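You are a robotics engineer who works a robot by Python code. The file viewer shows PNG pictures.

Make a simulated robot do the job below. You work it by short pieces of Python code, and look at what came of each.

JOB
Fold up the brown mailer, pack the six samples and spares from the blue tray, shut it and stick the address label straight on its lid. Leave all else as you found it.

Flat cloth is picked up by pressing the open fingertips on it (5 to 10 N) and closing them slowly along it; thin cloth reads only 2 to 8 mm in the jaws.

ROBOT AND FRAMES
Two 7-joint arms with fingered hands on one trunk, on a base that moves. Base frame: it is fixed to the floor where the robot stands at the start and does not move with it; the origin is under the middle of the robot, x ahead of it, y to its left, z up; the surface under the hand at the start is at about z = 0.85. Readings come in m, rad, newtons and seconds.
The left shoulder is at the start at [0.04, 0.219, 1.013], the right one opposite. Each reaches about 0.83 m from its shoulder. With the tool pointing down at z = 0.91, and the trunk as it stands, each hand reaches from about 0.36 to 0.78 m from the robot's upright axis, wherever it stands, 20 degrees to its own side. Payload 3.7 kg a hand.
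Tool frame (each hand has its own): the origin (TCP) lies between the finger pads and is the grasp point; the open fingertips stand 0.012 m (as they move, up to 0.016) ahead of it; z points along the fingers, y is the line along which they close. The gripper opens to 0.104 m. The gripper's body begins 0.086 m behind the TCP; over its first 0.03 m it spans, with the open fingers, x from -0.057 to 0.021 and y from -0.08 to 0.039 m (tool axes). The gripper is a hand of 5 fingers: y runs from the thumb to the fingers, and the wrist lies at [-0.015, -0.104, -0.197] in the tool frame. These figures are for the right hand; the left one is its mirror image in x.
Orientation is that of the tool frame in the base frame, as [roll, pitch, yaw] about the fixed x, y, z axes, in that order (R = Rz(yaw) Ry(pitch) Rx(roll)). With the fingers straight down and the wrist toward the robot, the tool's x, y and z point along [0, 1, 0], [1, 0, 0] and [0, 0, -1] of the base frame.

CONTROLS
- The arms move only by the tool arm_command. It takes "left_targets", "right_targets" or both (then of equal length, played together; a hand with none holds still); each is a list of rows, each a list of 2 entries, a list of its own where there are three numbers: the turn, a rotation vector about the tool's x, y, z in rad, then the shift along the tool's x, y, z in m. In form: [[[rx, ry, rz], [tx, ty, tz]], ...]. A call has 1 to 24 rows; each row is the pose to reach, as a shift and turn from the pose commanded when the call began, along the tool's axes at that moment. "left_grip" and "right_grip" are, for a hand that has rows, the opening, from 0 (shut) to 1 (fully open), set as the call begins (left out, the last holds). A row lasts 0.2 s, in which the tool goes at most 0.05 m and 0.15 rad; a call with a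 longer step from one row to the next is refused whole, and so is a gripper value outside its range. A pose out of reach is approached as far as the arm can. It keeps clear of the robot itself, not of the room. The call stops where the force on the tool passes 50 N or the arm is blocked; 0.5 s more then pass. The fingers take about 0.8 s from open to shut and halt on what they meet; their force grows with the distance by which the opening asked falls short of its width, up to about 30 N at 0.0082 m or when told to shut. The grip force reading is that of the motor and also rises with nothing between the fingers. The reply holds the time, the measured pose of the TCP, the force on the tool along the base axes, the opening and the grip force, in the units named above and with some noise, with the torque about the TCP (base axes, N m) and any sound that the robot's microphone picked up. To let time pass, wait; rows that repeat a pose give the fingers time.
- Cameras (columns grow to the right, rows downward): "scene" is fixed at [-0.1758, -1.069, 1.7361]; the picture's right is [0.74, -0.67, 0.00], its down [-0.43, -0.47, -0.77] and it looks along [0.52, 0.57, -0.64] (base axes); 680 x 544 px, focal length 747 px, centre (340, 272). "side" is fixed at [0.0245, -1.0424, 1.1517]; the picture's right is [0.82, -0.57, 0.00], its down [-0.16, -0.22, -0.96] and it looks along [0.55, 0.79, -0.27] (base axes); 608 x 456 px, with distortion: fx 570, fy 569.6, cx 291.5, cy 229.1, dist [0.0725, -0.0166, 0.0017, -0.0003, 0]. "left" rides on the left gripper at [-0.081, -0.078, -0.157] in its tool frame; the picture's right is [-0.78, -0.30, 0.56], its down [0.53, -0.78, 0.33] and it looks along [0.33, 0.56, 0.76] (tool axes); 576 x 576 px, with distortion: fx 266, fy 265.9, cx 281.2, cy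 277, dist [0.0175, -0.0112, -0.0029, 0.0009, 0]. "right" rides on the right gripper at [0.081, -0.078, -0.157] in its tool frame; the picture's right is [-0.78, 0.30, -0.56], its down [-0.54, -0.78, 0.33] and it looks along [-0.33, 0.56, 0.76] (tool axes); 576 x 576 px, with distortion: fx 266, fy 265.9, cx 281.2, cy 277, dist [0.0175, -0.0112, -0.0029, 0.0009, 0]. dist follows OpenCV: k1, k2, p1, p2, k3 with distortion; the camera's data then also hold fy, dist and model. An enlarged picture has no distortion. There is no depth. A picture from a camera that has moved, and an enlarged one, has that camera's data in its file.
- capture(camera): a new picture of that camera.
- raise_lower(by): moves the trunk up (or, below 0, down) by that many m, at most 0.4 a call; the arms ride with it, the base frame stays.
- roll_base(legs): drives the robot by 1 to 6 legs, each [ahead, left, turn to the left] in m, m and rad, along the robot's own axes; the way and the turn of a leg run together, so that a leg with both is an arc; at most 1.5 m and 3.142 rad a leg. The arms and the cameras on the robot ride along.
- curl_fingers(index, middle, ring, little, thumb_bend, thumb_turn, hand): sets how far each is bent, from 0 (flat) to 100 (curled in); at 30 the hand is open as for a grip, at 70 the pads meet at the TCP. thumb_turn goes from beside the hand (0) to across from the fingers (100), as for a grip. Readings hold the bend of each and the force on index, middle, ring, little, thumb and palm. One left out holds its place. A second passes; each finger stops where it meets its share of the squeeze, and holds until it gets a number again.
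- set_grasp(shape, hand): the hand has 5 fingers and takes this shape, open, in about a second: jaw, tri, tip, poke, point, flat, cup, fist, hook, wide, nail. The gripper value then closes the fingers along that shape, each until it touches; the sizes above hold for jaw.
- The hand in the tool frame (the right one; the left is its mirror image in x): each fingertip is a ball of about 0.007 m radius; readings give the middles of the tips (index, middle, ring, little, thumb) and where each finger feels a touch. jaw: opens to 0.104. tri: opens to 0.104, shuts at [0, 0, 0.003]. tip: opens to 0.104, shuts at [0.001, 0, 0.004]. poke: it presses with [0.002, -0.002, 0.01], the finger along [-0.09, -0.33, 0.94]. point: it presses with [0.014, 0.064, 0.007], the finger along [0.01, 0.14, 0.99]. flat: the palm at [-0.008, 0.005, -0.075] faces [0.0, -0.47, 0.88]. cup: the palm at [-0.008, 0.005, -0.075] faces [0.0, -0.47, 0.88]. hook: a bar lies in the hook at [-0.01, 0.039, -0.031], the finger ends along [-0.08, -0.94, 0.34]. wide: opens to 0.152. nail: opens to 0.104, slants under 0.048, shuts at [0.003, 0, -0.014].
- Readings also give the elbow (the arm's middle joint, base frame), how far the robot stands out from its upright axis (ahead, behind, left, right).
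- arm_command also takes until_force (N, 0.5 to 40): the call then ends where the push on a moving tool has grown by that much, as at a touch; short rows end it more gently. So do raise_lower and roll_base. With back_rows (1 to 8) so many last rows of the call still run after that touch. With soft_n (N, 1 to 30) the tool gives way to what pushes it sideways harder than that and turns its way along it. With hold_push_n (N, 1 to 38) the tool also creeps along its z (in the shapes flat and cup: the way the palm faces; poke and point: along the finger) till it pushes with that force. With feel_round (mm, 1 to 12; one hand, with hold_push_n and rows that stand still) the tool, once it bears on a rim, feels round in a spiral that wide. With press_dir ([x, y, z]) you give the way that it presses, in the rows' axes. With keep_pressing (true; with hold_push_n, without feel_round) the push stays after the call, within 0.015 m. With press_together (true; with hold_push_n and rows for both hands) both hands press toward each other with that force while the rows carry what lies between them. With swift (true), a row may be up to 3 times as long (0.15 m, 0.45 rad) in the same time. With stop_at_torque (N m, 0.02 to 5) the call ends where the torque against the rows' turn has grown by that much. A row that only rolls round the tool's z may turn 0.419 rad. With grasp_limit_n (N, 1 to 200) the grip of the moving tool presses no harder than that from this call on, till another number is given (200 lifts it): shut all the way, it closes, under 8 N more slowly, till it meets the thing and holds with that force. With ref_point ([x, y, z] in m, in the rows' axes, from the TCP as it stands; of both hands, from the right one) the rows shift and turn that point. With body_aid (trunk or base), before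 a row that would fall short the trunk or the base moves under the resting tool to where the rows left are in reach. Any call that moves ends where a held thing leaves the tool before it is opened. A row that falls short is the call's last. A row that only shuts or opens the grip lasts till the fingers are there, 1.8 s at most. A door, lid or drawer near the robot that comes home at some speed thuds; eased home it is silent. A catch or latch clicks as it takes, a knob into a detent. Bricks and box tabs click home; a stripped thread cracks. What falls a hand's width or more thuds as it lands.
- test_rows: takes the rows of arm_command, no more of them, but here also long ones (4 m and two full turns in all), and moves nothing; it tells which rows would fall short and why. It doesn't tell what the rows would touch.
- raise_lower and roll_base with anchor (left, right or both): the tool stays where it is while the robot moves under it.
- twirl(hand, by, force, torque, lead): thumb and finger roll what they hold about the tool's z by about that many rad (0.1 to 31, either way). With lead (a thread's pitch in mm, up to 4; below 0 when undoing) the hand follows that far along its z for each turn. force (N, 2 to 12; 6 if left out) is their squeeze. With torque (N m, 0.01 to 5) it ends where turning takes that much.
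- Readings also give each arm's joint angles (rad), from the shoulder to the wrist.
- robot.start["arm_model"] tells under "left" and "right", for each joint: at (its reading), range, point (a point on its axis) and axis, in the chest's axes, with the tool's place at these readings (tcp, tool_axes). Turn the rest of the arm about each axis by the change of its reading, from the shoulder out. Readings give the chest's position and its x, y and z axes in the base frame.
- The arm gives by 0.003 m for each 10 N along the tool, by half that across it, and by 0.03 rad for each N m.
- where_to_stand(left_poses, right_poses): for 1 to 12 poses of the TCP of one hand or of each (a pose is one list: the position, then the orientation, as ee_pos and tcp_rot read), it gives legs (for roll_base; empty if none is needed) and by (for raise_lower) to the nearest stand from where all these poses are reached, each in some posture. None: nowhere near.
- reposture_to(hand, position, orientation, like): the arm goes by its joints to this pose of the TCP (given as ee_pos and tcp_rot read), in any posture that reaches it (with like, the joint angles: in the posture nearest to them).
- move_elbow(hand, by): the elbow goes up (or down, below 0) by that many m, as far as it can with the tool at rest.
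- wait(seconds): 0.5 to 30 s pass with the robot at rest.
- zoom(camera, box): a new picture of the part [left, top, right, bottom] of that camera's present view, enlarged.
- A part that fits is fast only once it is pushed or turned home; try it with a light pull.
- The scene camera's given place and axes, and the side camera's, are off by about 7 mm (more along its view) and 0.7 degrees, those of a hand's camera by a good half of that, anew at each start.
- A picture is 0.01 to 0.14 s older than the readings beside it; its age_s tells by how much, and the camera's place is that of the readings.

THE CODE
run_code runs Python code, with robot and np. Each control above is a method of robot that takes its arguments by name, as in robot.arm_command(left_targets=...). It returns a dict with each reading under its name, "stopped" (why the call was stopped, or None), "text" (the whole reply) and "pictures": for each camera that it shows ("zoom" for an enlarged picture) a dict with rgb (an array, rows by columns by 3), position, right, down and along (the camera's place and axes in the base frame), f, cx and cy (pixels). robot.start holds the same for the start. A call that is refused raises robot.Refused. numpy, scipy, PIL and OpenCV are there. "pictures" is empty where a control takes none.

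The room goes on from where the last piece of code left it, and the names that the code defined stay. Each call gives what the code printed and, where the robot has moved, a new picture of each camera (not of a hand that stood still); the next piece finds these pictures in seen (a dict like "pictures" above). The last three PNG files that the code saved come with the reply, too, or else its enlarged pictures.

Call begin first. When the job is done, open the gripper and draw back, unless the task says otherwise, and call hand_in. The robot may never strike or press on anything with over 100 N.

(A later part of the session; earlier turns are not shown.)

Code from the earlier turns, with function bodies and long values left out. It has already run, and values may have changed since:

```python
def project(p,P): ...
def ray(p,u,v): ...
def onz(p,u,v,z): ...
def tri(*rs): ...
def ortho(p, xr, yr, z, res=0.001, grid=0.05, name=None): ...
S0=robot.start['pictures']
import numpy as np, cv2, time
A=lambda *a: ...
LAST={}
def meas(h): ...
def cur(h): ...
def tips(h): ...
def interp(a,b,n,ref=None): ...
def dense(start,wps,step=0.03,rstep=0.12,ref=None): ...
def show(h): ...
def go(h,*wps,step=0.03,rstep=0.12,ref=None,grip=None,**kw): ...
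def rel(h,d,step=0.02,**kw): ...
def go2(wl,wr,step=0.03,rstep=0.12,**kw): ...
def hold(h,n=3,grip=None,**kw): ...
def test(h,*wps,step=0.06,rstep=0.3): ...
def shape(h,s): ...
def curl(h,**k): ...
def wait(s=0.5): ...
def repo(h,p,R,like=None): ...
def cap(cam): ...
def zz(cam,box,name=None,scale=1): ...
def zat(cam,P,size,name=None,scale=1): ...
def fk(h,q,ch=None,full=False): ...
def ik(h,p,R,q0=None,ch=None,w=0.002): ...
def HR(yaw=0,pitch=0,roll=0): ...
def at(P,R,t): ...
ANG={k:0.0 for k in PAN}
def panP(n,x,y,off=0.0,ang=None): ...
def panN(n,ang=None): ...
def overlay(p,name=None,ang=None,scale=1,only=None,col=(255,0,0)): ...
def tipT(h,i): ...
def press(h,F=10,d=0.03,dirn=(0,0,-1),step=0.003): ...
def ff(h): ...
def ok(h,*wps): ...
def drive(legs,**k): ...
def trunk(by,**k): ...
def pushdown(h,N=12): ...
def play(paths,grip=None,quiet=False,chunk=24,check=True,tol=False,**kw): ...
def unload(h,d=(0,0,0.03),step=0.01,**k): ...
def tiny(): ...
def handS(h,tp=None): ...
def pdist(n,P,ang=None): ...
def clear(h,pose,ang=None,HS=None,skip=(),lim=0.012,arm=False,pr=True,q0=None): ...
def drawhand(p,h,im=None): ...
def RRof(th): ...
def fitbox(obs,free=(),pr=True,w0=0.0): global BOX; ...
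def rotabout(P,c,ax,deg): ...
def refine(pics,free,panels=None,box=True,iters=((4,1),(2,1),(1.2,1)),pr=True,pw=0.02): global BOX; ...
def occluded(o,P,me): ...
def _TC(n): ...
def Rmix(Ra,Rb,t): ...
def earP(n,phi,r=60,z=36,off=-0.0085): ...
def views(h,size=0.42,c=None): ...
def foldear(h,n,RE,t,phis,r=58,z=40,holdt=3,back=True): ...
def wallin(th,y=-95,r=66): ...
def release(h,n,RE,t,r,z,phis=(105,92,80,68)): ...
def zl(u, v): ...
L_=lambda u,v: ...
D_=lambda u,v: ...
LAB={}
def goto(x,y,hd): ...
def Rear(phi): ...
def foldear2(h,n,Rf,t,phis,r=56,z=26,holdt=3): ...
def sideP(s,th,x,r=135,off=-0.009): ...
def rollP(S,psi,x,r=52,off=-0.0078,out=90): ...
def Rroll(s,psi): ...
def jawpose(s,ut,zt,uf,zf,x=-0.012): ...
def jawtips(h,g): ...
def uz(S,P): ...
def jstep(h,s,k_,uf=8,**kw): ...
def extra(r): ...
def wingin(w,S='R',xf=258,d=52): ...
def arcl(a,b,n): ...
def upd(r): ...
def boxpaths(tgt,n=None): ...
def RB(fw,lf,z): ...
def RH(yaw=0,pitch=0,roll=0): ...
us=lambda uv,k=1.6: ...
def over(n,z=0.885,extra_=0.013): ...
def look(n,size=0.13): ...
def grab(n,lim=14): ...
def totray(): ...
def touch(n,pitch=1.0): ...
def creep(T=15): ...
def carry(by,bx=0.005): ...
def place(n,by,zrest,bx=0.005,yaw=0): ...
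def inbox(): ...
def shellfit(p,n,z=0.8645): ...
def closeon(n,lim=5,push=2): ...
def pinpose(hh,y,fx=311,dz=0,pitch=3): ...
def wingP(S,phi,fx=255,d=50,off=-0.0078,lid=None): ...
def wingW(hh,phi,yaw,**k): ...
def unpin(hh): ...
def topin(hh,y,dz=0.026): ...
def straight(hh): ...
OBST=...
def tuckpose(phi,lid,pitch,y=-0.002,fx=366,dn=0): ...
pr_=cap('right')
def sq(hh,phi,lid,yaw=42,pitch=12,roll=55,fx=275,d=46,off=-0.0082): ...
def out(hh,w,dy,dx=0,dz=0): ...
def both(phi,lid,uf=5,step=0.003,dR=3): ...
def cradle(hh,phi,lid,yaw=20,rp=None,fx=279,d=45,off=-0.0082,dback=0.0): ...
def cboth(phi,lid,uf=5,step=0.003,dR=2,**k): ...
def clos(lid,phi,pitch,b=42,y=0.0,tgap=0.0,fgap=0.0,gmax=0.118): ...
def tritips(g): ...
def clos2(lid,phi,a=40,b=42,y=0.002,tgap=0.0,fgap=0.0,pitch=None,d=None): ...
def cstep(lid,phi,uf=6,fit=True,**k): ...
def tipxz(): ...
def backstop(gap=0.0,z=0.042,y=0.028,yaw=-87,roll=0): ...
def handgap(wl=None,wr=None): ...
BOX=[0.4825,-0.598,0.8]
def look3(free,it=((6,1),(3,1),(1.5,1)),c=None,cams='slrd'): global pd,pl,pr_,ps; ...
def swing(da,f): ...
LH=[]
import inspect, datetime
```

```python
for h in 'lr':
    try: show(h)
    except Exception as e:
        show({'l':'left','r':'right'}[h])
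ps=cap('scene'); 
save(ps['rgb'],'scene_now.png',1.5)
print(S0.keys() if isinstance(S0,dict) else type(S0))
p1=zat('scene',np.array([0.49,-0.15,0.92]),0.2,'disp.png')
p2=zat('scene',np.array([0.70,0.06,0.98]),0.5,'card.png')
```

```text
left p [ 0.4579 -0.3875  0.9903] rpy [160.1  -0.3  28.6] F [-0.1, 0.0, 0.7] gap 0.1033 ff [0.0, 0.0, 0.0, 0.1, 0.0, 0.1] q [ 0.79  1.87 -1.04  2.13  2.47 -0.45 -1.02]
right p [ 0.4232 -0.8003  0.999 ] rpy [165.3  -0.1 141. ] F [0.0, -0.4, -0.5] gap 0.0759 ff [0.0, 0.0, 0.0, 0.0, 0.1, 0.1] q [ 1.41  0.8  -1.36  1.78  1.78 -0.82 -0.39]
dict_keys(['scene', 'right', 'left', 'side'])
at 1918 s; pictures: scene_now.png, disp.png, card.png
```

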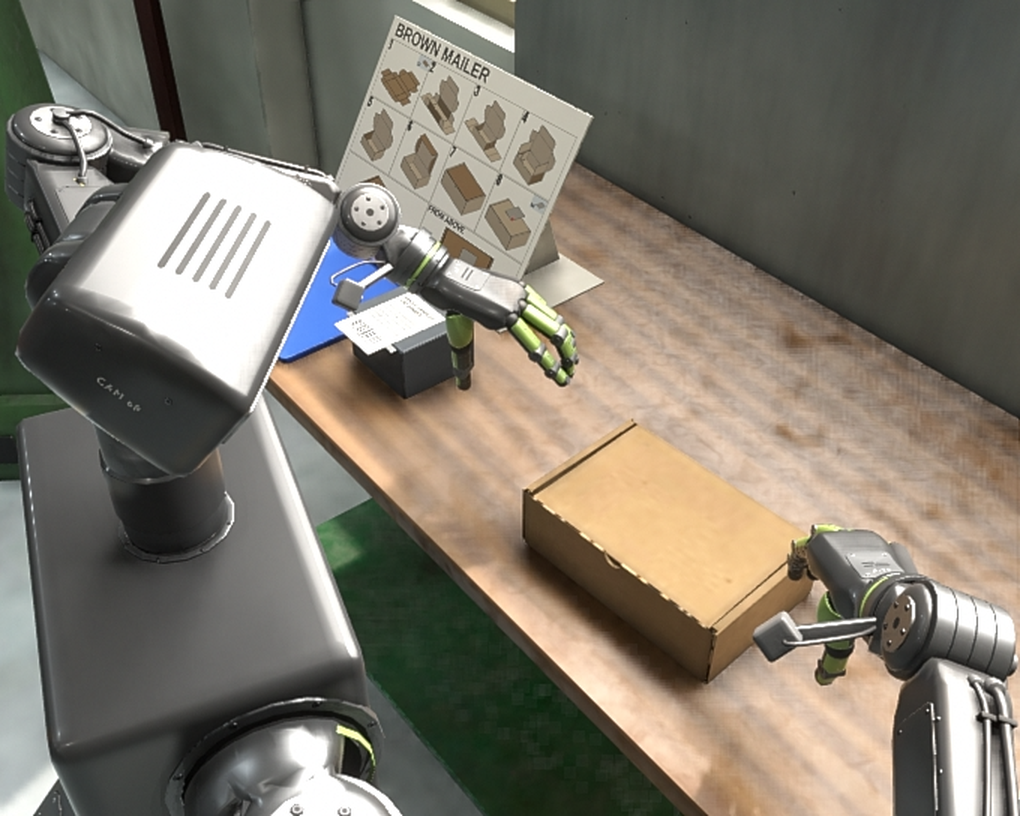

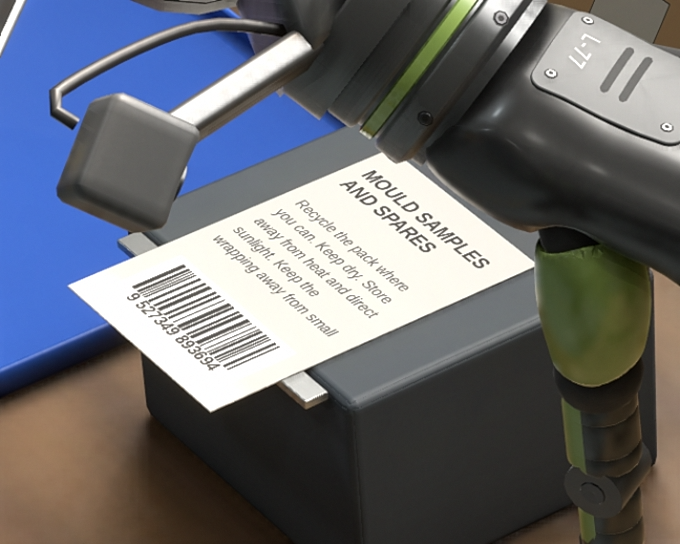

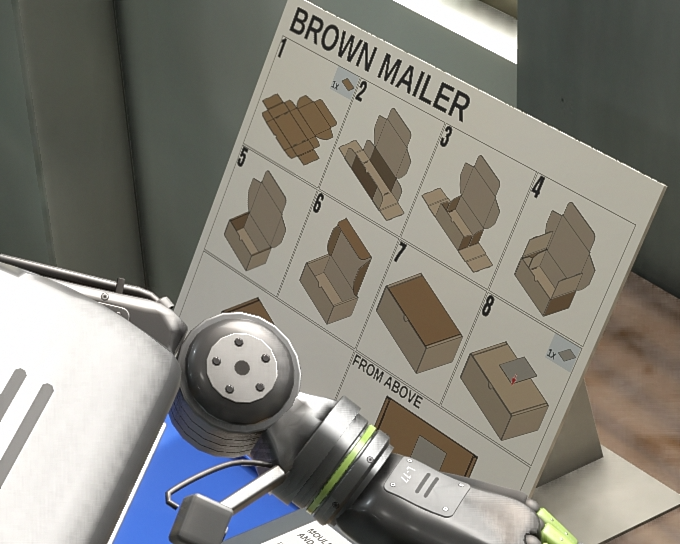

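```python
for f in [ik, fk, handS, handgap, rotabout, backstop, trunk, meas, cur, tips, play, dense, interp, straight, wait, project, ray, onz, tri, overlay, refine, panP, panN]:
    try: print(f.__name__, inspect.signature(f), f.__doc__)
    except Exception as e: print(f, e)
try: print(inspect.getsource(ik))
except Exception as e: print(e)
print([k for k in LAST.keys()])
print({k:LAST[k] for k in LAST if k not in('text','pictures')})
from scipy.spatial.transform import Rotation as Rot
def p6(P,R): return list(map(float,P))+list(map(float,Rot.from_matrix(R).as_euler('xyz')))
for pit in (60,70,80):
    print(pit, robot.where_to_stand(right_poses=[p6([0.435,-0.144,0.925],HR(-4,pit)),p6([0.33,-0.144,0.95],HR(-4,pit))])['text'])
tiny()
```

```text
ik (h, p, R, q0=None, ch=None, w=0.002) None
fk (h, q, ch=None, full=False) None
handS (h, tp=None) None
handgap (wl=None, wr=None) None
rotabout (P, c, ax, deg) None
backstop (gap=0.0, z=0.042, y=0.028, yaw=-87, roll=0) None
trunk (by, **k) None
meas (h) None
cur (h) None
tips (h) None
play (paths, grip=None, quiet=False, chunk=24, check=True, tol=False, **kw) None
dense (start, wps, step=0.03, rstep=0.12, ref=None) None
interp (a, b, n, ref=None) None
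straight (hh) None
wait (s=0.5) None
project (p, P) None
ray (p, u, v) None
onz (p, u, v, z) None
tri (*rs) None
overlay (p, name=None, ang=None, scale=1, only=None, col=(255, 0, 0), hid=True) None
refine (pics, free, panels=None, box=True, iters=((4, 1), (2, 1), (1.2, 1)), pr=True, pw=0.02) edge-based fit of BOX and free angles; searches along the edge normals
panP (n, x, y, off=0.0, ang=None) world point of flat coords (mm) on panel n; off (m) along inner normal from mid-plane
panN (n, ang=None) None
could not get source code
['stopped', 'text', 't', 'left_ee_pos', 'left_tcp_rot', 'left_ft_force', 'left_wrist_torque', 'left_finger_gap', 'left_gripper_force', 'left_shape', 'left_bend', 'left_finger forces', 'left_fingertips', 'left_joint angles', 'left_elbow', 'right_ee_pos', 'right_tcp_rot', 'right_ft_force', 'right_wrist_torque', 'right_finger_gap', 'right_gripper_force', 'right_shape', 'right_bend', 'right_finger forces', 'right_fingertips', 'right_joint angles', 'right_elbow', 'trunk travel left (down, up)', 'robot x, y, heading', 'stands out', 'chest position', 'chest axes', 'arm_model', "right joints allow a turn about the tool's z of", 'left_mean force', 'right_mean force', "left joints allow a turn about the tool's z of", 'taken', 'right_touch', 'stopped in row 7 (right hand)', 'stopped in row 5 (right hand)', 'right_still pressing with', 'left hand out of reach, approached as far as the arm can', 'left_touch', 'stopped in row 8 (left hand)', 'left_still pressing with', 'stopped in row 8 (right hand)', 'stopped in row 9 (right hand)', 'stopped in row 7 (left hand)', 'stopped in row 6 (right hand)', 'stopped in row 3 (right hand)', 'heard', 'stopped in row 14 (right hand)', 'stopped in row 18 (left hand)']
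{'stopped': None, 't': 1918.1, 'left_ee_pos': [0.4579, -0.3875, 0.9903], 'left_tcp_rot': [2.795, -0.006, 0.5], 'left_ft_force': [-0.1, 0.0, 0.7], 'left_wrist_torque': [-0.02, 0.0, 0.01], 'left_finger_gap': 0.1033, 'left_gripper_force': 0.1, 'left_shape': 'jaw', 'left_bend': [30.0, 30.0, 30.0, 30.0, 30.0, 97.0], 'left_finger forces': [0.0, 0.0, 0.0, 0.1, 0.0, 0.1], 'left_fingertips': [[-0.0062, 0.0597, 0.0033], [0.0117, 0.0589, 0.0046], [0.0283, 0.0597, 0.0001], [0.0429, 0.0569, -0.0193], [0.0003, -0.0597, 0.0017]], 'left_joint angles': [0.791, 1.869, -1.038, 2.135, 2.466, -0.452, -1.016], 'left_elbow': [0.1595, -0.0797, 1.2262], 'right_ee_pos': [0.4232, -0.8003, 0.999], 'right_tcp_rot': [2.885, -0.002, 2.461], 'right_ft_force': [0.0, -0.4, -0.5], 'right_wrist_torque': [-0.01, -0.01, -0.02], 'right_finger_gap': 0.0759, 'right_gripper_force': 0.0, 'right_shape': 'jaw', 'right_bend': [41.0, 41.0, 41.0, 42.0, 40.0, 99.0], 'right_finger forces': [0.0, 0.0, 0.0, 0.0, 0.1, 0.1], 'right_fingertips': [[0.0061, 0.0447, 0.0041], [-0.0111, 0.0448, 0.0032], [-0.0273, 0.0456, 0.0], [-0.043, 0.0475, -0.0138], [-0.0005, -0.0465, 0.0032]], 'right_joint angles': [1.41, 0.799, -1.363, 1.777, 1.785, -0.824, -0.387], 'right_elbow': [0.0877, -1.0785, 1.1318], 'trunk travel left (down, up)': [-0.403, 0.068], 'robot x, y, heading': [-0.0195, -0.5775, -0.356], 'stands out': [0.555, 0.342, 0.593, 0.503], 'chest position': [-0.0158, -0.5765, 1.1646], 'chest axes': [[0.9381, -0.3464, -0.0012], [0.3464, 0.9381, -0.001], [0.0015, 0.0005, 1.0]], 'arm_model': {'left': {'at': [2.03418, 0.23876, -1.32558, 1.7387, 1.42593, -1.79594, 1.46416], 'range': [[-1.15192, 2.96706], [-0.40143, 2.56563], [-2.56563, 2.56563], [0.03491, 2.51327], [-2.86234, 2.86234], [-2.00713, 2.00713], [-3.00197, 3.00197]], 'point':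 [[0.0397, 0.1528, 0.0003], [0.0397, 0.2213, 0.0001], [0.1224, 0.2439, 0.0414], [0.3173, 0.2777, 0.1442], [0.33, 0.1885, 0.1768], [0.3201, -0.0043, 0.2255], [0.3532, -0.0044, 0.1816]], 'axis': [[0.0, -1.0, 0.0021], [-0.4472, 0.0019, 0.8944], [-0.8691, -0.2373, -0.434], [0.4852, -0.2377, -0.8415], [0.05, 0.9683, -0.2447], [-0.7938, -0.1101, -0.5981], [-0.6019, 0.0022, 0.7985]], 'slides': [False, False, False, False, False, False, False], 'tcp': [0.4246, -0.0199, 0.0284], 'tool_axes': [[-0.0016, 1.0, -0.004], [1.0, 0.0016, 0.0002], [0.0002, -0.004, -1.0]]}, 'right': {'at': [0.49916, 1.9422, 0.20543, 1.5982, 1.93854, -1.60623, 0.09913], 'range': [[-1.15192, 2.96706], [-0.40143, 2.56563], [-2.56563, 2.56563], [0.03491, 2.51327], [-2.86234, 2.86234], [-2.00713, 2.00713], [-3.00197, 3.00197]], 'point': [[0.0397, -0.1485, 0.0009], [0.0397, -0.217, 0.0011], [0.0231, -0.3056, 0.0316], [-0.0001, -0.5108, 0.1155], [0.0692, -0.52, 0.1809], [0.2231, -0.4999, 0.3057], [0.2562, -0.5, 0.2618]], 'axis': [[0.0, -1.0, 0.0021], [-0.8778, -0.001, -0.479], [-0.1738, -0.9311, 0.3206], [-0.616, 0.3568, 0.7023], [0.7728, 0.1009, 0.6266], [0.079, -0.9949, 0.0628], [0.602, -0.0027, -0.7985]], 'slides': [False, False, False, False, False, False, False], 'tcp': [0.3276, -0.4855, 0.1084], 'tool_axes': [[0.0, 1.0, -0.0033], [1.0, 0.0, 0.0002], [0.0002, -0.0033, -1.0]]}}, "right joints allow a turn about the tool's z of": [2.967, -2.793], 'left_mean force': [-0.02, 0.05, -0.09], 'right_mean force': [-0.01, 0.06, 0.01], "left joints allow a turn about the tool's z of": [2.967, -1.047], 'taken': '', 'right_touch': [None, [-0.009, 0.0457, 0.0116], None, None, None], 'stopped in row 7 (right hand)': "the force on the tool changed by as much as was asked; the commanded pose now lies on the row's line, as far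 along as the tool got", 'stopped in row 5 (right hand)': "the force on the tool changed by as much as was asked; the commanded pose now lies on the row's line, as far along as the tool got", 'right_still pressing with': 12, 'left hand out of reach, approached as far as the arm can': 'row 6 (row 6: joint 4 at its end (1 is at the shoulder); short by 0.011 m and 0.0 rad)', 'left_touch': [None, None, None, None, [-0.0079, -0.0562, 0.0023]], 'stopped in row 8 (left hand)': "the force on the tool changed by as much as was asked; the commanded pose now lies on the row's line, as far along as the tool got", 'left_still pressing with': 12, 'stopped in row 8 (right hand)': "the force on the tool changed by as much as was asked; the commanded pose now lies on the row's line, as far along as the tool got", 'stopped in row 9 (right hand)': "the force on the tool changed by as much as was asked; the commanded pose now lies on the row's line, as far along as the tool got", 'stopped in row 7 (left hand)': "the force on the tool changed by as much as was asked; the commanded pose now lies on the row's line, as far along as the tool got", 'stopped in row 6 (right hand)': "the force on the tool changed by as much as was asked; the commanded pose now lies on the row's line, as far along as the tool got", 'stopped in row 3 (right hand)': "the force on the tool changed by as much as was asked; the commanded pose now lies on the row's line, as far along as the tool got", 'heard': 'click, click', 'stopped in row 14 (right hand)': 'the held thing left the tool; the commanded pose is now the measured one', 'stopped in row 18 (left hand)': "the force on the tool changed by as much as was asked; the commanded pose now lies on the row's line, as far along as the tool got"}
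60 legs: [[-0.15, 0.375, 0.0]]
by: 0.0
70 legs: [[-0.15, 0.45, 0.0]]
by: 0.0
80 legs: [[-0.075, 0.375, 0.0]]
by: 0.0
at 1918 s; pictures: scene, side, z.png
```

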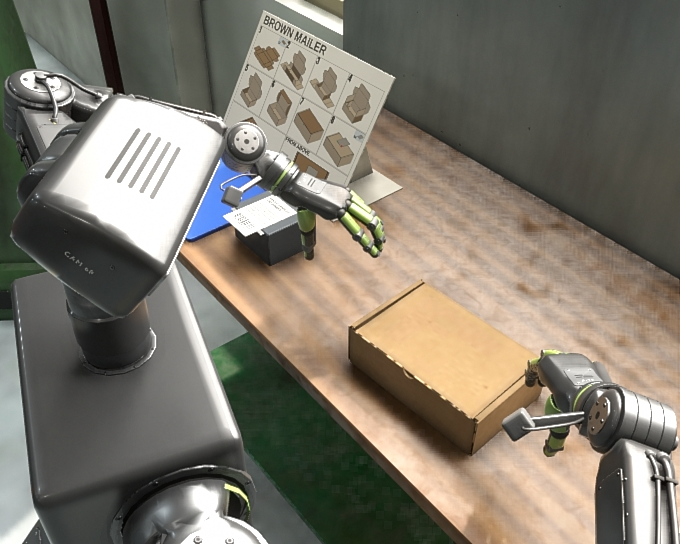

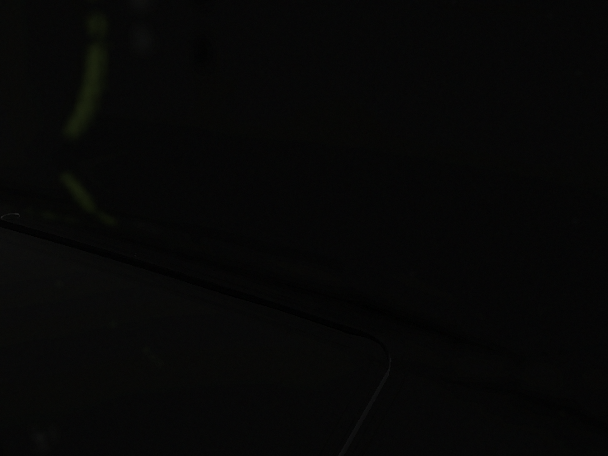

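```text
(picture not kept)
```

```python
import dis
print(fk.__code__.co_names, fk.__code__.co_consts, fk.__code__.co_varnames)
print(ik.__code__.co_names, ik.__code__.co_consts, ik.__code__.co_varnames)
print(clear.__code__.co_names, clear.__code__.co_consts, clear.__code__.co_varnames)
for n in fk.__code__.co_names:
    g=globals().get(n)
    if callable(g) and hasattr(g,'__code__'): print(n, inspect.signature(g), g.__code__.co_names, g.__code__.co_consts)
q=np.array(LAST['right_joint angles'])
print(fk('right',q))
print(fk('right',q,full=True))
print(ik('right',*meas('right')))
HS=handS('right'); print(type(HS), len(HS), HS[:3])
```

```text
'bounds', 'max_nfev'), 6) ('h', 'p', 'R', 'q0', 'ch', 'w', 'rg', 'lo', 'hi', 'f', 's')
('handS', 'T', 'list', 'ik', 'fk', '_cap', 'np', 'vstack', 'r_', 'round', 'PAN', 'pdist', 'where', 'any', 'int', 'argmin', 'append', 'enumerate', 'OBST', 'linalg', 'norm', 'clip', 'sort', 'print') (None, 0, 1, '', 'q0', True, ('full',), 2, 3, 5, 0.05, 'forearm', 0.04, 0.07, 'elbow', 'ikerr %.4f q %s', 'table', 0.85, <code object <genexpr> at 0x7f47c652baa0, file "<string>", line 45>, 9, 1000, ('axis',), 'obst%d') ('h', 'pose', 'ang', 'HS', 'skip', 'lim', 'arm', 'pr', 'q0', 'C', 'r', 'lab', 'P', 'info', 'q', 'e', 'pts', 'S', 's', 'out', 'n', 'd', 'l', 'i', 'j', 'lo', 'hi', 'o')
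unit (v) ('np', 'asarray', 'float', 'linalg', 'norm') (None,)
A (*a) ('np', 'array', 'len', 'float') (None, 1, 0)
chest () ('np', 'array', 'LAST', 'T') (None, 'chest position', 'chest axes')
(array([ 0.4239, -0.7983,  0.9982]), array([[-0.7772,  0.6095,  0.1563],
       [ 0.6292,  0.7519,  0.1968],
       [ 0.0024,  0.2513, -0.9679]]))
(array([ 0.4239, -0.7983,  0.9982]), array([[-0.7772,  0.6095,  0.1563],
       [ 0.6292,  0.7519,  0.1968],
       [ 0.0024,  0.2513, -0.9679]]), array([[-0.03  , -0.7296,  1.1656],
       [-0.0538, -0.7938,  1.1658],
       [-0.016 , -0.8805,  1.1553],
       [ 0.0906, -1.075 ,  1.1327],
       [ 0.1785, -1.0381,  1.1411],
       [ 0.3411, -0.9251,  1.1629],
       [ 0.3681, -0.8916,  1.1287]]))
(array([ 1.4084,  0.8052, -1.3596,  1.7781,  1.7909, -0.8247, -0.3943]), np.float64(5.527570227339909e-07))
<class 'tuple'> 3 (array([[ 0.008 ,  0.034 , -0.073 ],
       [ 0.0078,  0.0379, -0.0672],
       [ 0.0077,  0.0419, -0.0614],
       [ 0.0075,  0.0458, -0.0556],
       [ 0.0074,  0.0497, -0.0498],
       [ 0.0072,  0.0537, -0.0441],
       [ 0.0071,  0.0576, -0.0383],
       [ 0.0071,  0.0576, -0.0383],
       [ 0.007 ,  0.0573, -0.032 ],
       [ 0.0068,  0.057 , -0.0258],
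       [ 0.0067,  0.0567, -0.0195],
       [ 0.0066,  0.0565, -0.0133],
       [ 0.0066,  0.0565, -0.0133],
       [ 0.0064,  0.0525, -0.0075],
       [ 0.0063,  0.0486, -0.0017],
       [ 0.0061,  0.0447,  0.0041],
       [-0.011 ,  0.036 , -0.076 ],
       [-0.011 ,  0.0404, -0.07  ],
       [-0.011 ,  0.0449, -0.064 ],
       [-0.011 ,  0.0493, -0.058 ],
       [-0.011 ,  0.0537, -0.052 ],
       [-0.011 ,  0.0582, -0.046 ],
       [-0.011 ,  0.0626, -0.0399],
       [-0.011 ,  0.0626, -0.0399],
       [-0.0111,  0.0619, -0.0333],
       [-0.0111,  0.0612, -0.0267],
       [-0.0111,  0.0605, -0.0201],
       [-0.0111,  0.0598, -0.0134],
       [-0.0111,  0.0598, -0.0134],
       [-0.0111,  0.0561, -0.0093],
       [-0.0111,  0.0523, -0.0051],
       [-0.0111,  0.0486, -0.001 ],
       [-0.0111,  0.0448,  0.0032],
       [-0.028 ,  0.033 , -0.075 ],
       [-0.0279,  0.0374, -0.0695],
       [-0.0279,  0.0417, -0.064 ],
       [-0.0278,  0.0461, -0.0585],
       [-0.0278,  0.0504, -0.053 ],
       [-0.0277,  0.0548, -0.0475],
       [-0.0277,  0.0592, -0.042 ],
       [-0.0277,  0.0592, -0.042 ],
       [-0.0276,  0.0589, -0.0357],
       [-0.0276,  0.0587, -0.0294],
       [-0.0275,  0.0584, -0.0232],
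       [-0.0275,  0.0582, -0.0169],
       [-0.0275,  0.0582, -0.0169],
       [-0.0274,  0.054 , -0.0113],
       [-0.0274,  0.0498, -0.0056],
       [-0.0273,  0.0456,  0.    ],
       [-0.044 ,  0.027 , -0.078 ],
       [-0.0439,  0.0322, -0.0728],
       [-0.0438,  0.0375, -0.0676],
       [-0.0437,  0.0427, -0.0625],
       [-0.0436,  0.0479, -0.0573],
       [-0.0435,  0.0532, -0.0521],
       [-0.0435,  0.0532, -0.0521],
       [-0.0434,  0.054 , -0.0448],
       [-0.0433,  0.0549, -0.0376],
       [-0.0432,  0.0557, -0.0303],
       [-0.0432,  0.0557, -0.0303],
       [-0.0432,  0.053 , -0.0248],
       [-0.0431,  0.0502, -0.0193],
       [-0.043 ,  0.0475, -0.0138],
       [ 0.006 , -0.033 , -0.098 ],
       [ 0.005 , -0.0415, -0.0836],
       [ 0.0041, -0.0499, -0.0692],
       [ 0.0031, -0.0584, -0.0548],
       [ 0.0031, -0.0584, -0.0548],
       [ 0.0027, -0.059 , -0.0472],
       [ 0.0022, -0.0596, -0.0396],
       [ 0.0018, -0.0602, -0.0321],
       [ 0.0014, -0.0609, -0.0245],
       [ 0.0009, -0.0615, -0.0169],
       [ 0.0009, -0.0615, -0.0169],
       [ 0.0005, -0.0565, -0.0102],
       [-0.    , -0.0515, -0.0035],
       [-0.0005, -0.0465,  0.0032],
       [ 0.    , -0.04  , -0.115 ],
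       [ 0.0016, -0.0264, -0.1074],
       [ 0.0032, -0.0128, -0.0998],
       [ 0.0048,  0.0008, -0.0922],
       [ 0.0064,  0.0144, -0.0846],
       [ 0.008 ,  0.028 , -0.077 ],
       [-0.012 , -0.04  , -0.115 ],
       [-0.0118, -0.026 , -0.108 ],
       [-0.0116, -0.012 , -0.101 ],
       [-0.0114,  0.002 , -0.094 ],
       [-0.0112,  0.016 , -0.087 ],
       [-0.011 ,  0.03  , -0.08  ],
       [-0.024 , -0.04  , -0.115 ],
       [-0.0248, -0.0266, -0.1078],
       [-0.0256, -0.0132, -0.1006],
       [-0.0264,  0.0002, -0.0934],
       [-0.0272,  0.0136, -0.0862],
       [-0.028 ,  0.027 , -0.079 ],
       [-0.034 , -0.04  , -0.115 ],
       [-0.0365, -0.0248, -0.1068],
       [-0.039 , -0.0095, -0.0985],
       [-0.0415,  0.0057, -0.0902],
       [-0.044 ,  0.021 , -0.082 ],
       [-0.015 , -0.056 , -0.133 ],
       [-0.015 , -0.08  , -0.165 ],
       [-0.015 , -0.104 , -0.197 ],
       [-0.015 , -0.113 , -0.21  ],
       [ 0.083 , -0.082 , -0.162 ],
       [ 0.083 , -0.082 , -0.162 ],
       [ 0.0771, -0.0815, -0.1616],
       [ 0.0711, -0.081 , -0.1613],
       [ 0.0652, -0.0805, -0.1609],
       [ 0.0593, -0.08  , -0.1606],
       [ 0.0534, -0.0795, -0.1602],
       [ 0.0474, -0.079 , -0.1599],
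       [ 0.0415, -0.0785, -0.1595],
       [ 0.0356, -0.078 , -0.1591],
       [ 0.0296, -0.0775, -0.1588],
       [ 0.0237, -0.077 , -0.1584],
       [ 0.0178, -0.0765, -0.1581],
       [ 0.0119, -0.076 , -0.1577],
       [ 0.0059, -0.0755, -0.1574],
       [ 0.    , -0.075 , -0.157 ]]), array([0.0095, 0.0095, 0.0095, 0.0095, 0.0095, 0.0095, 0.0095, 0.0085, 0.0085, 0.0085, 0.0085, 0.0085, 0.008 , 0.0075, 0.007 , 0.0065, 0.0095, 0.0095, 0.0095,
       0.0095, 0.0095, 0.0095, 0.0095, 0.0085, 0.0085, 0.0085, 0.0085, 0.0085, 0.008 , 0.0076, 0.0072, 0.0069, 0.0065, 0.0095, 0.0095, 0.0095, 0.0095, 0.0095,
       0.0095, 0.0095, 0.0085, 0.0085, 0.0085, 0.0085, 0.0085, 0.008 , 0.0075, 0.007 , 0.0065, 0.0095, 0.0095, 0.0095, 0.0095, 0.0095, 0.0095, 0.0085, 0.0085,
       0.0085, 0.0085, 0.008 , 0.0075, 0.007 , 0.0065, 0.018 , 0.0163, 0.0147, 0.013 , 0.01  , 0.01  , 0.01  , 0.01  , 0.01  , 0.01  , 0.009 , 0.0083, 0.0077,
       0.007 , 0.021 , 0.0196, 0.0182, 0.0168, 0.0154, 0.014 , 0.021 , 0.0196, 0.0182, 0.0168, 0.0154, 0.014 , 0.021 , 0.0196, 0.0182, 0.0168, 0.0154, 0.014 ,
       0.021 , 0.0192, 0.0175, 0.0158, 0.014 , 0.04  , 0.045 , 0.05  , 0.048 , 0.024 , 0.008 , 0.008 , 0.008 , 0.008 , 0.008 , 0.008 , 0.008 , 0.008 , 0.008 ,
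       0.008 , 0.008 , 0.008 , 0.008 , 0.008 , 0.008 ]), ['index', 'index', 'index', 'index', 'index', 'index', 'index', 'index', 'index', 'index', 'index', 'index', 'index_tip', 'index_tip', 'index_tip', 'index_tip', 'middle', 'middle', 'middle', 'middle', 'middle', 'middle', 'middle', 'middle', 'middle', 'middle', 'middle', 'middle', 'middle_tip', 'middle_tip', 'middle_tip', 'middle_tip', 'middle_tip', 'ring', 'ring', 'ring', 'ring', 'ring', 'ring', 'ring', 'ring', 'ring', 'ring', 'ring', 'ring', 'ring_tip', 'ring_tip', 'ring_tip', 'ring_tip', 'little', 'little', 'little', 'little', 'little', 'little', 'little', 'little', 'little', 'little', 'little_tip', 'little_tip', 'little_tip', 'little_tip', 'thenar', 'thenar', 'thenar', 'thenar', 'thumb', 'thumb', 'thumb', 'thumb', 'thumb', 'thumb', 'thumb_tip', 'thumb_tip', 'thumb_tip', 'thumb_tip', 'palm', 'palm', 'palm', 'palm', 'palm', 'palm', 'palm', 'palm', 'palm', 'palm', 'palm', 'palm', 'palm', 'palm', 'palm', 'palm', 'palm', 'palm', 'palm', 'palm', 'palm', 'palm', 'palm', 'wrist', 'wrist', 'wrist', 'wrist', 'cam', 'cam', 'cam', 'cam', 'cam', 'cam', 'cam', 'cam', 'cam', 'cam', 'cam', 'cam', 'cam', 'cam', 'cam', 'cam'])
at 1918 s; pictures: none, as the robot has not moved
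```

```python
def CH(x,y,hd,z):
    return (A(x+0.004,y,z), Rot.from_euler('z',hd,degrees=True).as_matrix())
rg=np.array(LAST['arm_model']['right']['range'])
def marg(q): return float(np.min(np.minimum(q-rg[:,0],rg[:,1]-q)))
q0=np.array(LAST['right_joint angles'])
Pp=A(0.435,-0.144,0.925)
np.set_printoptions(precision=3,suppress=True,linewidth=160)
for z in (1.165,1.05):
  for x in (-0.05,-0.15,-0.25):
    for y in (0.05,-0.05,-0.15):
      for pit in (72,):
        ch=CH(x,y,0,z)
        q,e=ik('right',Pp,HR(-4,pit),q0=A(0.6,0.5,-0.5,1.7,1.7,-0.3,0),ch=ch)
        pts=fk('right',q,ch,full=True)[2]
        print(z,x,y,pit,'e %.4f'%e,q,'marg %.2f'%marg(q),'elbow',pts[3],'wrist',pts[5])
```

```text
1.165 -0.05 0.05 72 e 0.0001 [-0.275  0.09  -0.147  2.027  0.993  0.285 -1.005] marg 0.49 elbow [-0.073 -0.193  0.857] wrist [ 0.215 -0.144  0.887]
1.165 -0.05 -0.05 72 e 0.0001 [-0.204  0.001 -0.427  1.945  1.125  0.479 -1.331] marg 0.40 elbow [-0.053 -0.26   0.852] wrist [ 0.215 -0.144  0.886]
1.165 -0.05 -0.15 72 e 0.0001 [-0.16  -0.215 -0.568  1.757  0.937  0.582 -1.348] marg 0.19 elbow [-0.039 -0.29   0.86 ] wrist [ 0.215 -0.144  0.887]
1.165 -0.15 0.05 72 e 0.0001 [ 0.042  0.075 -0.147  1.731  1.059  0.263 -1.035] marg 0.48 elbow [-0.073 -0.188  0.851] wrist [ 0.215 -0.144  0.887]
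1.165 -0.15 -0.05 72 e 0.0001 [ 0.088 -0.059 -0.343  1.652  1.142  0.425 -1.273] marg 0.34 elbow [-0.06  -0.242  0.853] wrist [ 0.215 -0.144  0.886]
1.165 -0.15 -0.15 72 e 0.0001 [ 0.159 -0.225 -0.49   1.464  1.059  0.59  -1.318] marg 0.18 elbow [-0.04  -0.288  0.866] wrist [ 0.215 -0.144  0.887]
1.165 -0.25 0.05 72 e 0.0000 [ 0.395  0.191 -0.352  1.325  1.204  0.435 -0.972] marg 0.59 elbow [-0.068 -0.221  0.885] wrist [ 0.215 -0.144  0.887]
1.165 -0.25 -0.05 72 e 0.0001 [ 0.434 -0.008 -0.427  1.238  1.189  0.534 -1.116] marg 0.39 elbow [-0.056 -0.257  0.886] wrist [ 0.215 -0.144  0.887]
1.165 -0.25 -0.15 72 e 0.0001 [ 0.535 -0.186 -0.555  1.017  1.176  0.71  -1.148] marg 0.22 elbow [-0.034 -0.299  0.908] wrist [ 0.215 -0.144  0.887]
1.05 -0.05 0.05 72 e 0.0001 [-0.16  -0.305  0.064  2.337  0.467 -0.304 -0.708] marg 0.10 elbow [-0.035 -0.074  0.749] wrist [ 0.215 -0.144  0.887]
1.05 -0.05 -0.05 72 e 0.0001 [ 0.147  0.295 -0.733  2.243  1.933  0.919 -2.017] marg 0.27 elbow [ 0.053 -0.347  0.749] wrist [ 0.215 -0.144  0.886]
1.05 -0.05 -0.15 72 e 0.0001 [-0.027 -0.221 -0.684  2.037  1.587  0.62  -2.099] marg 0.18 elbow [ 0.001 -0.286  0.744] wrist [ 0.215 -0.144  0.886]
1.05 -0.15 0.05 72 e 0.0001 [ 0.157 -0.287  0.128  2.01   0.424 -0.275 -0.689] marg 0.11 elbow [-0.039 -0.08   0.753] wrist [ 0.215 -0.144  0.887]
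1.05 -0.15 -0.05 72 e 0.0005 [ 0.126 -0.351 -0.152  1.93  -0.776 -0.199  0.37 ] marg 0.05 elbow [-0.049 -0.156  0.759] wrist [ 0.215 -0.144  0.887]
1.05 -0.15 -0.15 72 e 0.0001 [ 0.336 -0.13  -0.647  1.74   1.755  0.729 -1.97 ] marg 0.27 elbow [ 0.012 -0.315  0.761] wrist [ 0.215 -0.144  0.886]
1.05 -0.25 0.05 72 e 0.0001 [ 0.445 -0.228  0.165  1.607  0.517 -0.15  -0.775] marg 0.17 elbow [-0.055 -0.099  0.78 ] wrist [ 0.215 -0.144  0.886]
1.05 -0.25 -0.05 72 e 0.0001 [ 0.625  0.187 -0.665  1.527  1.983  0.712 -1.707] marg 0.59 elbow [-0.01  -0.315  0.806] wrist [ 0.215 -0.144  0.886]
1.05 -0.25 -0.15 72 e 0.0001 [ 0.557 -0.244 -0.447  1.334  1.571  0.555 -1.729] marg 0.16 elbow [-0.029 -0.283  0.801] wrist [ 0.215 -0.144  0.886]
at 1918 s; pictures: none, as the robot has not moved
```

```python
rel('left',A(0,0,0.07)); rel('right',A(0,0,0.07))
goto(-0.25,-0.5,0)
print(LAST['robot x, y, heading'], LAST['stands out'])
show('left'); show('right')
tiny()
```

```text
base [-0.2507, -0.4993, 0.004] None 
[-0.2507, -0.4993, 0.004] [0.554, 0.342, 0.589, 0.501]
left p [ 0.132 -0.157  1.062] rpy [160.1  -0.5  49.1] F [-0.1, -0.3, 0.1] gap 0.1033 ff [0.0, 0.0, 0.0, 0.0, 0.0, 0.0] q [ 0.8   1.93 -0.83  2.13  2.44 -0.61 -0.82]
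right p [ 0.241 -0.555  1.07 ] rpy [165.    0.1 161.4] F [0.1, 0.2, 0.2] gap 0.0759 ff [0.0, 0.0, 0.1, 0.1, 0.1, 0.0] q [ 1.52  0.78 -1.29  1.76  1.84 -0.95 -0.33]
at 1923 s; pictures: scene, right, left, side, z.png
```

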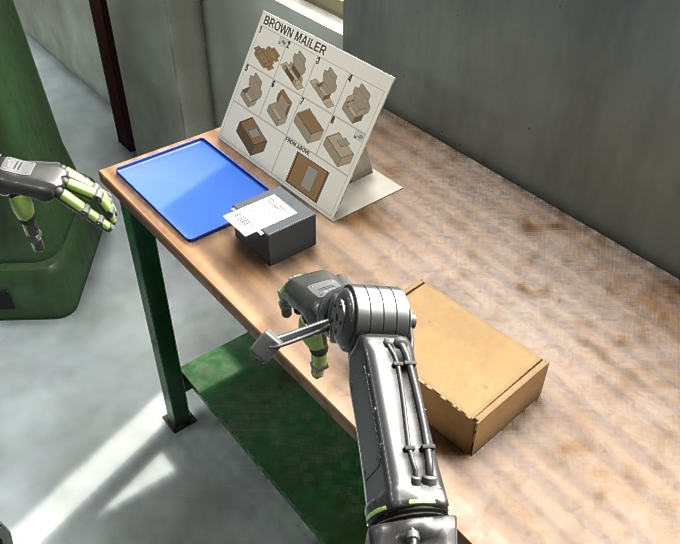

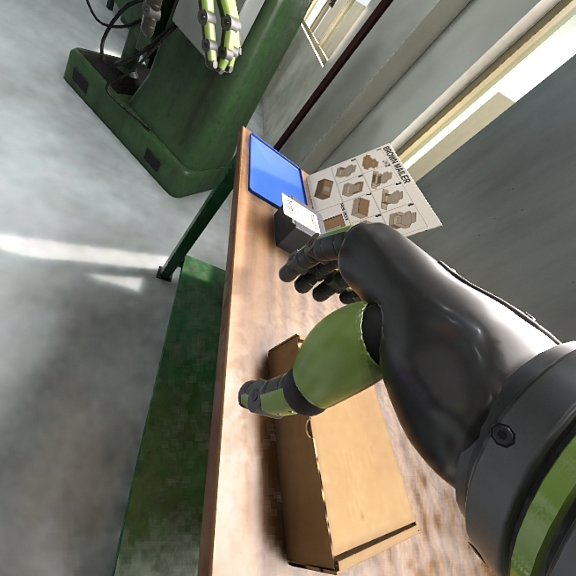

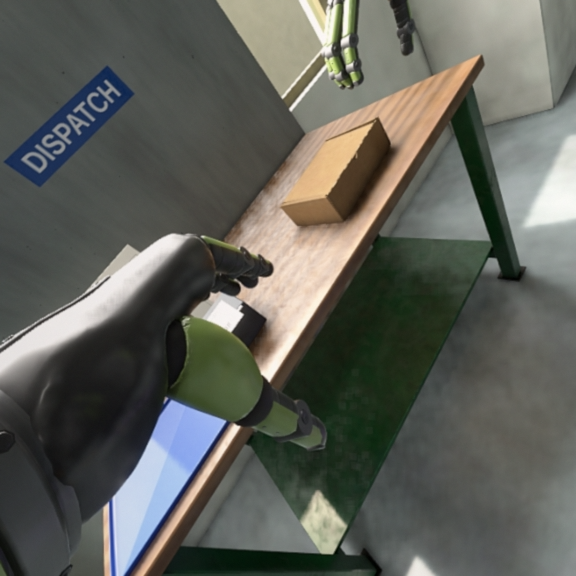

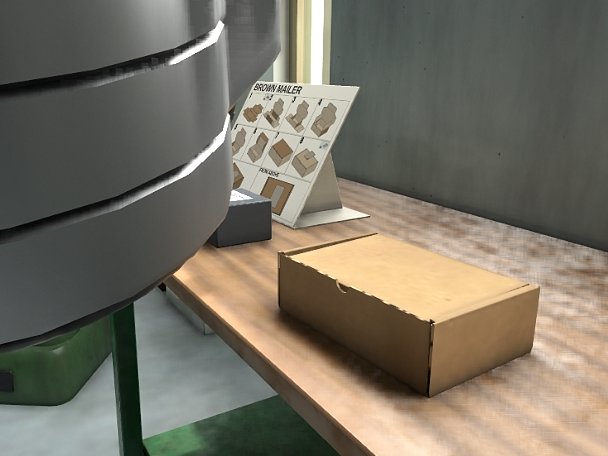

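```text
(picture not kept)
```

```python
goto(-0.25,0.03,0)
print(LAST['robot x, y, heading'], LAST['stands out'])
p=zz('scene',[275,130,345,215],'card_above.png',1)
p=zz('scene',[225,105,290,170],'card_left.png',1)
p=zat('side',A(0.46,-0.15,0.91),0.16,'disp_side.png')
```

```text
base [-0.2492, 0.0288, 0.007] None 
[-0.2492, 0.0288, 0.007] [0.554, 0.342, 0.589, 0.503]
at 1927 s; pictures: scene, right, left, side, card_above.png, card_left.png, disp_side.png
```

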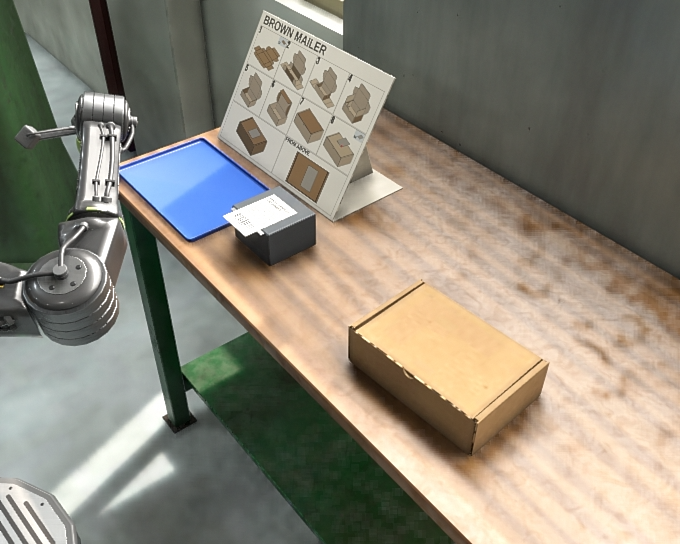

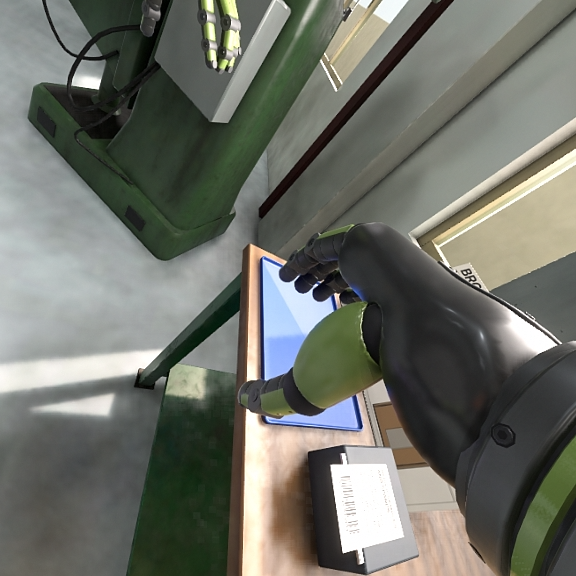

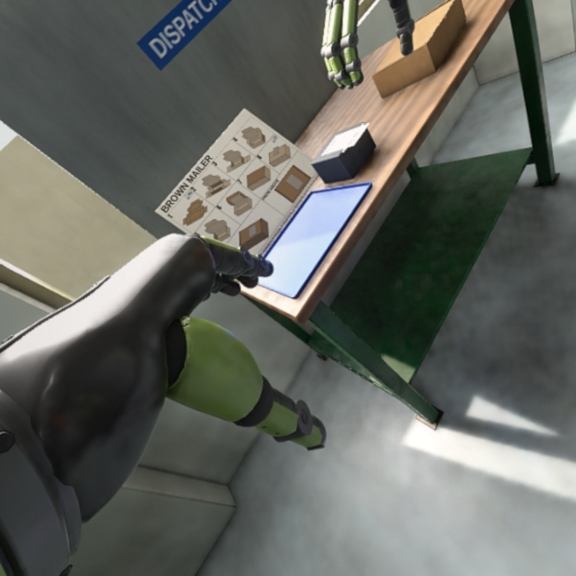

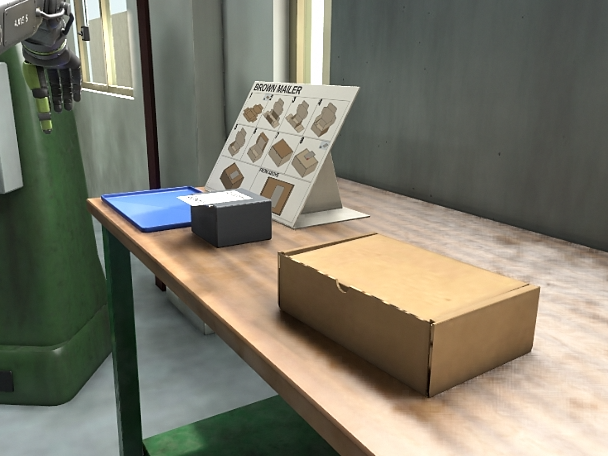

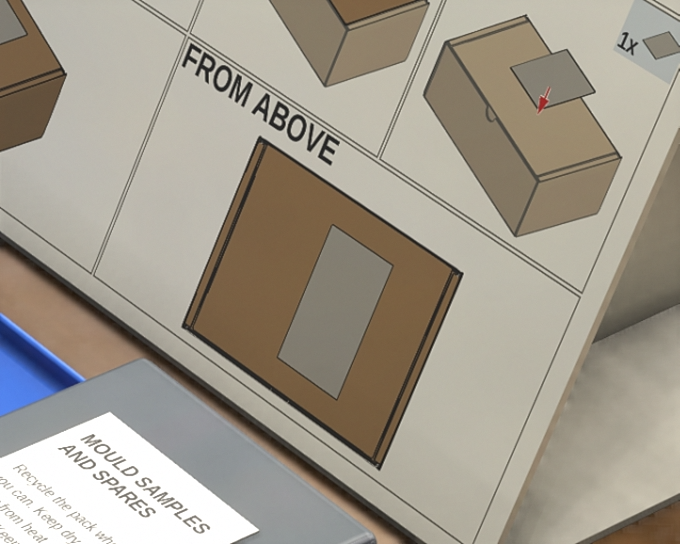

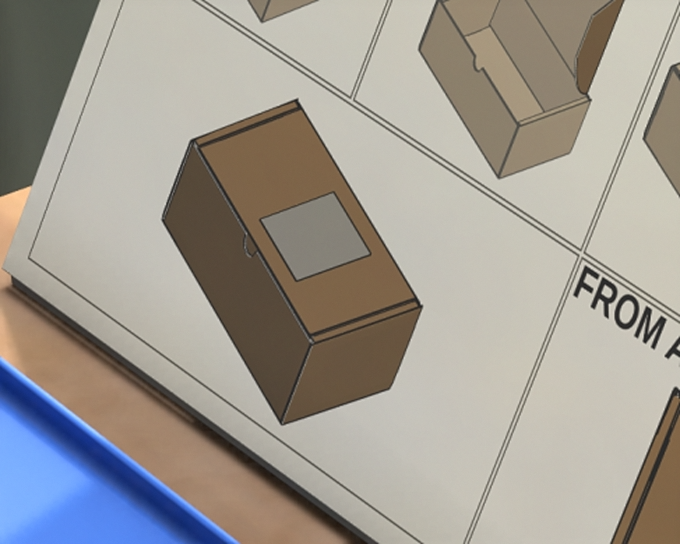

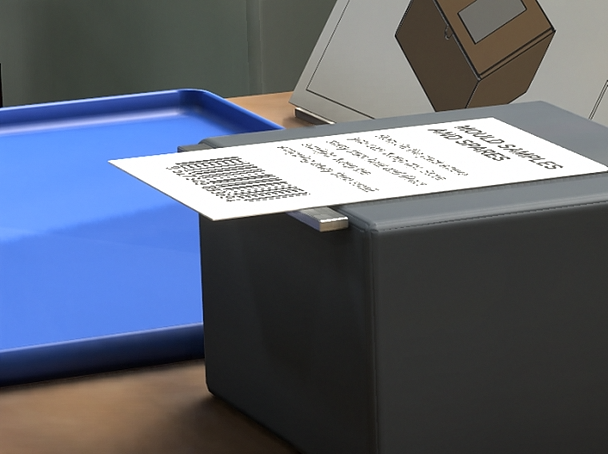

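```python
import cv2
H=cv2.getPerspectiveTransform(np.float32([[262,138],[463,273],[380,468],[183,326]]),np.float32([[-125,82],[125,82],[125,-82],[-125,-82]]))
print(cv2.perspectiveTransform(np.float32([[[333,224],[393,265],[335,400],[278,357]]]),H))
pdz=p
psz=zat('scene',A(0.47,-0.15,0.92),0.17,'disp_scene.png')
for k in ('FL','FR','BR','BL'):
    print(k, project(pdz,LAB[k]), project(psz,LAB[k]))
prz=zat('right',A(0.47,-0.15,0.92),0.17,'disp_right.png')
for k in ('FL','FR','BR','BL'):
    print(k, project(prz,LAB[k]))
```

```text
[[[-18.599  56.45 ]
  [ 55.947  56.288]
  [ 55.234 -58.774]
  [-17.437 -57.242]]]
FL [103.398 160.108] [ 83.72  257.252]
FR [209.006 220.746] [251.779 406.275]
BR [612.24  170.453] [635.799 235.864]
BL [490.657 118.165] [463.394  97.926]
FL [160.787 119.446]
FR [211.15  484.369]
BR [458.678 419.666]
BL [383.736 115.041]
at 1927 s; pictures: disp_scene.png, disp_right.png
```

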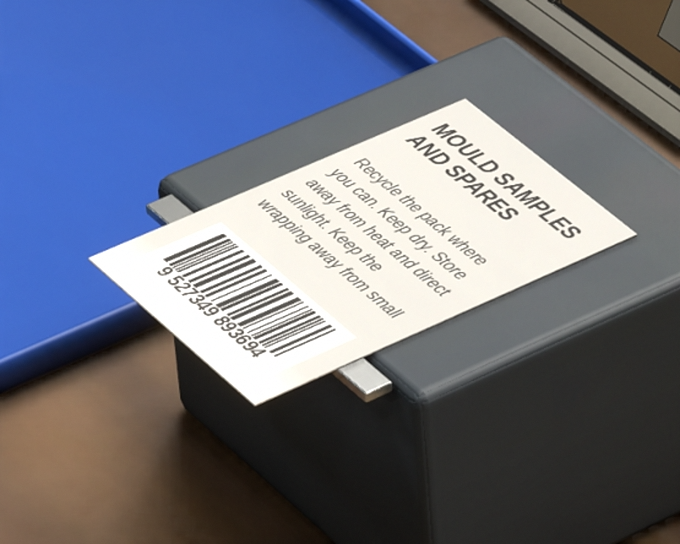

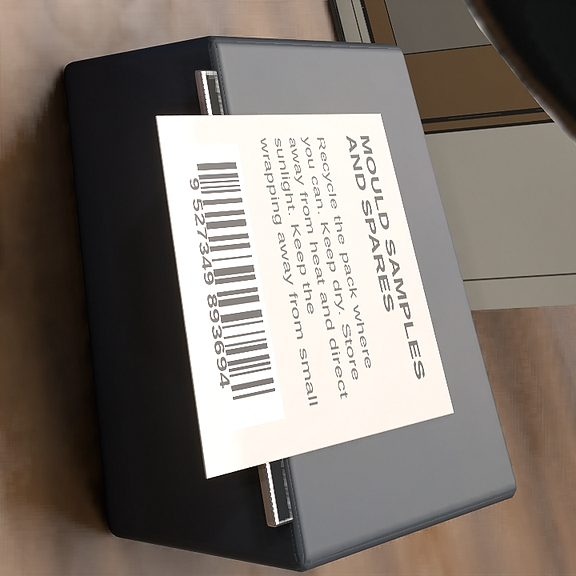

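```python
H2=cv2.getPerspectiveTransform(np.float32([[297,99],[421,307],[313,343],[192,142]]),np.float32([[-125,82],[125,82],[125,-82],[-125,-82]]))
print(cv2.perspectiveTransform(np.float32([[[334,192],[371,255],[298,281],[260,219]]]),H2))
pc=robot.zoom(camera='scene',box=[215,0,405,230])['pictures']['zoom']
print(pc['rgb'].shape)
# rectify card from two zooms
def cardrect(p,corn,size=(1400,1000)):
    Hh=cv2.getPerspectiveTransform(np.float32(corn),np.float32([[0,0],[size[0],0],[size[0],size[1]],[0,size[1]]]))
    return cv2.warpPerspective(p['rgb'],Hh,size,flags=cv2.INTER_CUBIC)
pa=zz('scene',[275,130,345,215],'card_above.png',1)
Hh=cv2.getPerspectiveTransform(np.float32([[262,138],[463,273],[380,468],[183,326]]),np.float32([[100,100],[850,100],[850,592],[100,592]]))
im=cv2.warpPerspective(pa['rgb'],Hh,(950,692),flags=cv2.INTER_CUBIC)
cv2.line(im,(475,60),(475,630),(255,0,0),1); cv2.line(im,(60,346),(890,346),(255,0,0),1)
save(im,'above_rect.png')
pb=zat('side',A(0.655,-0.09,0.905),0.15,'card_side.png')
```

```text
[[[-20.609  59.4  ]
  [ 55.36   58.648]
  [ 55.533 -53.076]
  [-21.501 -54.026]]]
(544, 680, 3)
at 1927 s; pictures: card_above.png, above_rect.png, card_side.png
```

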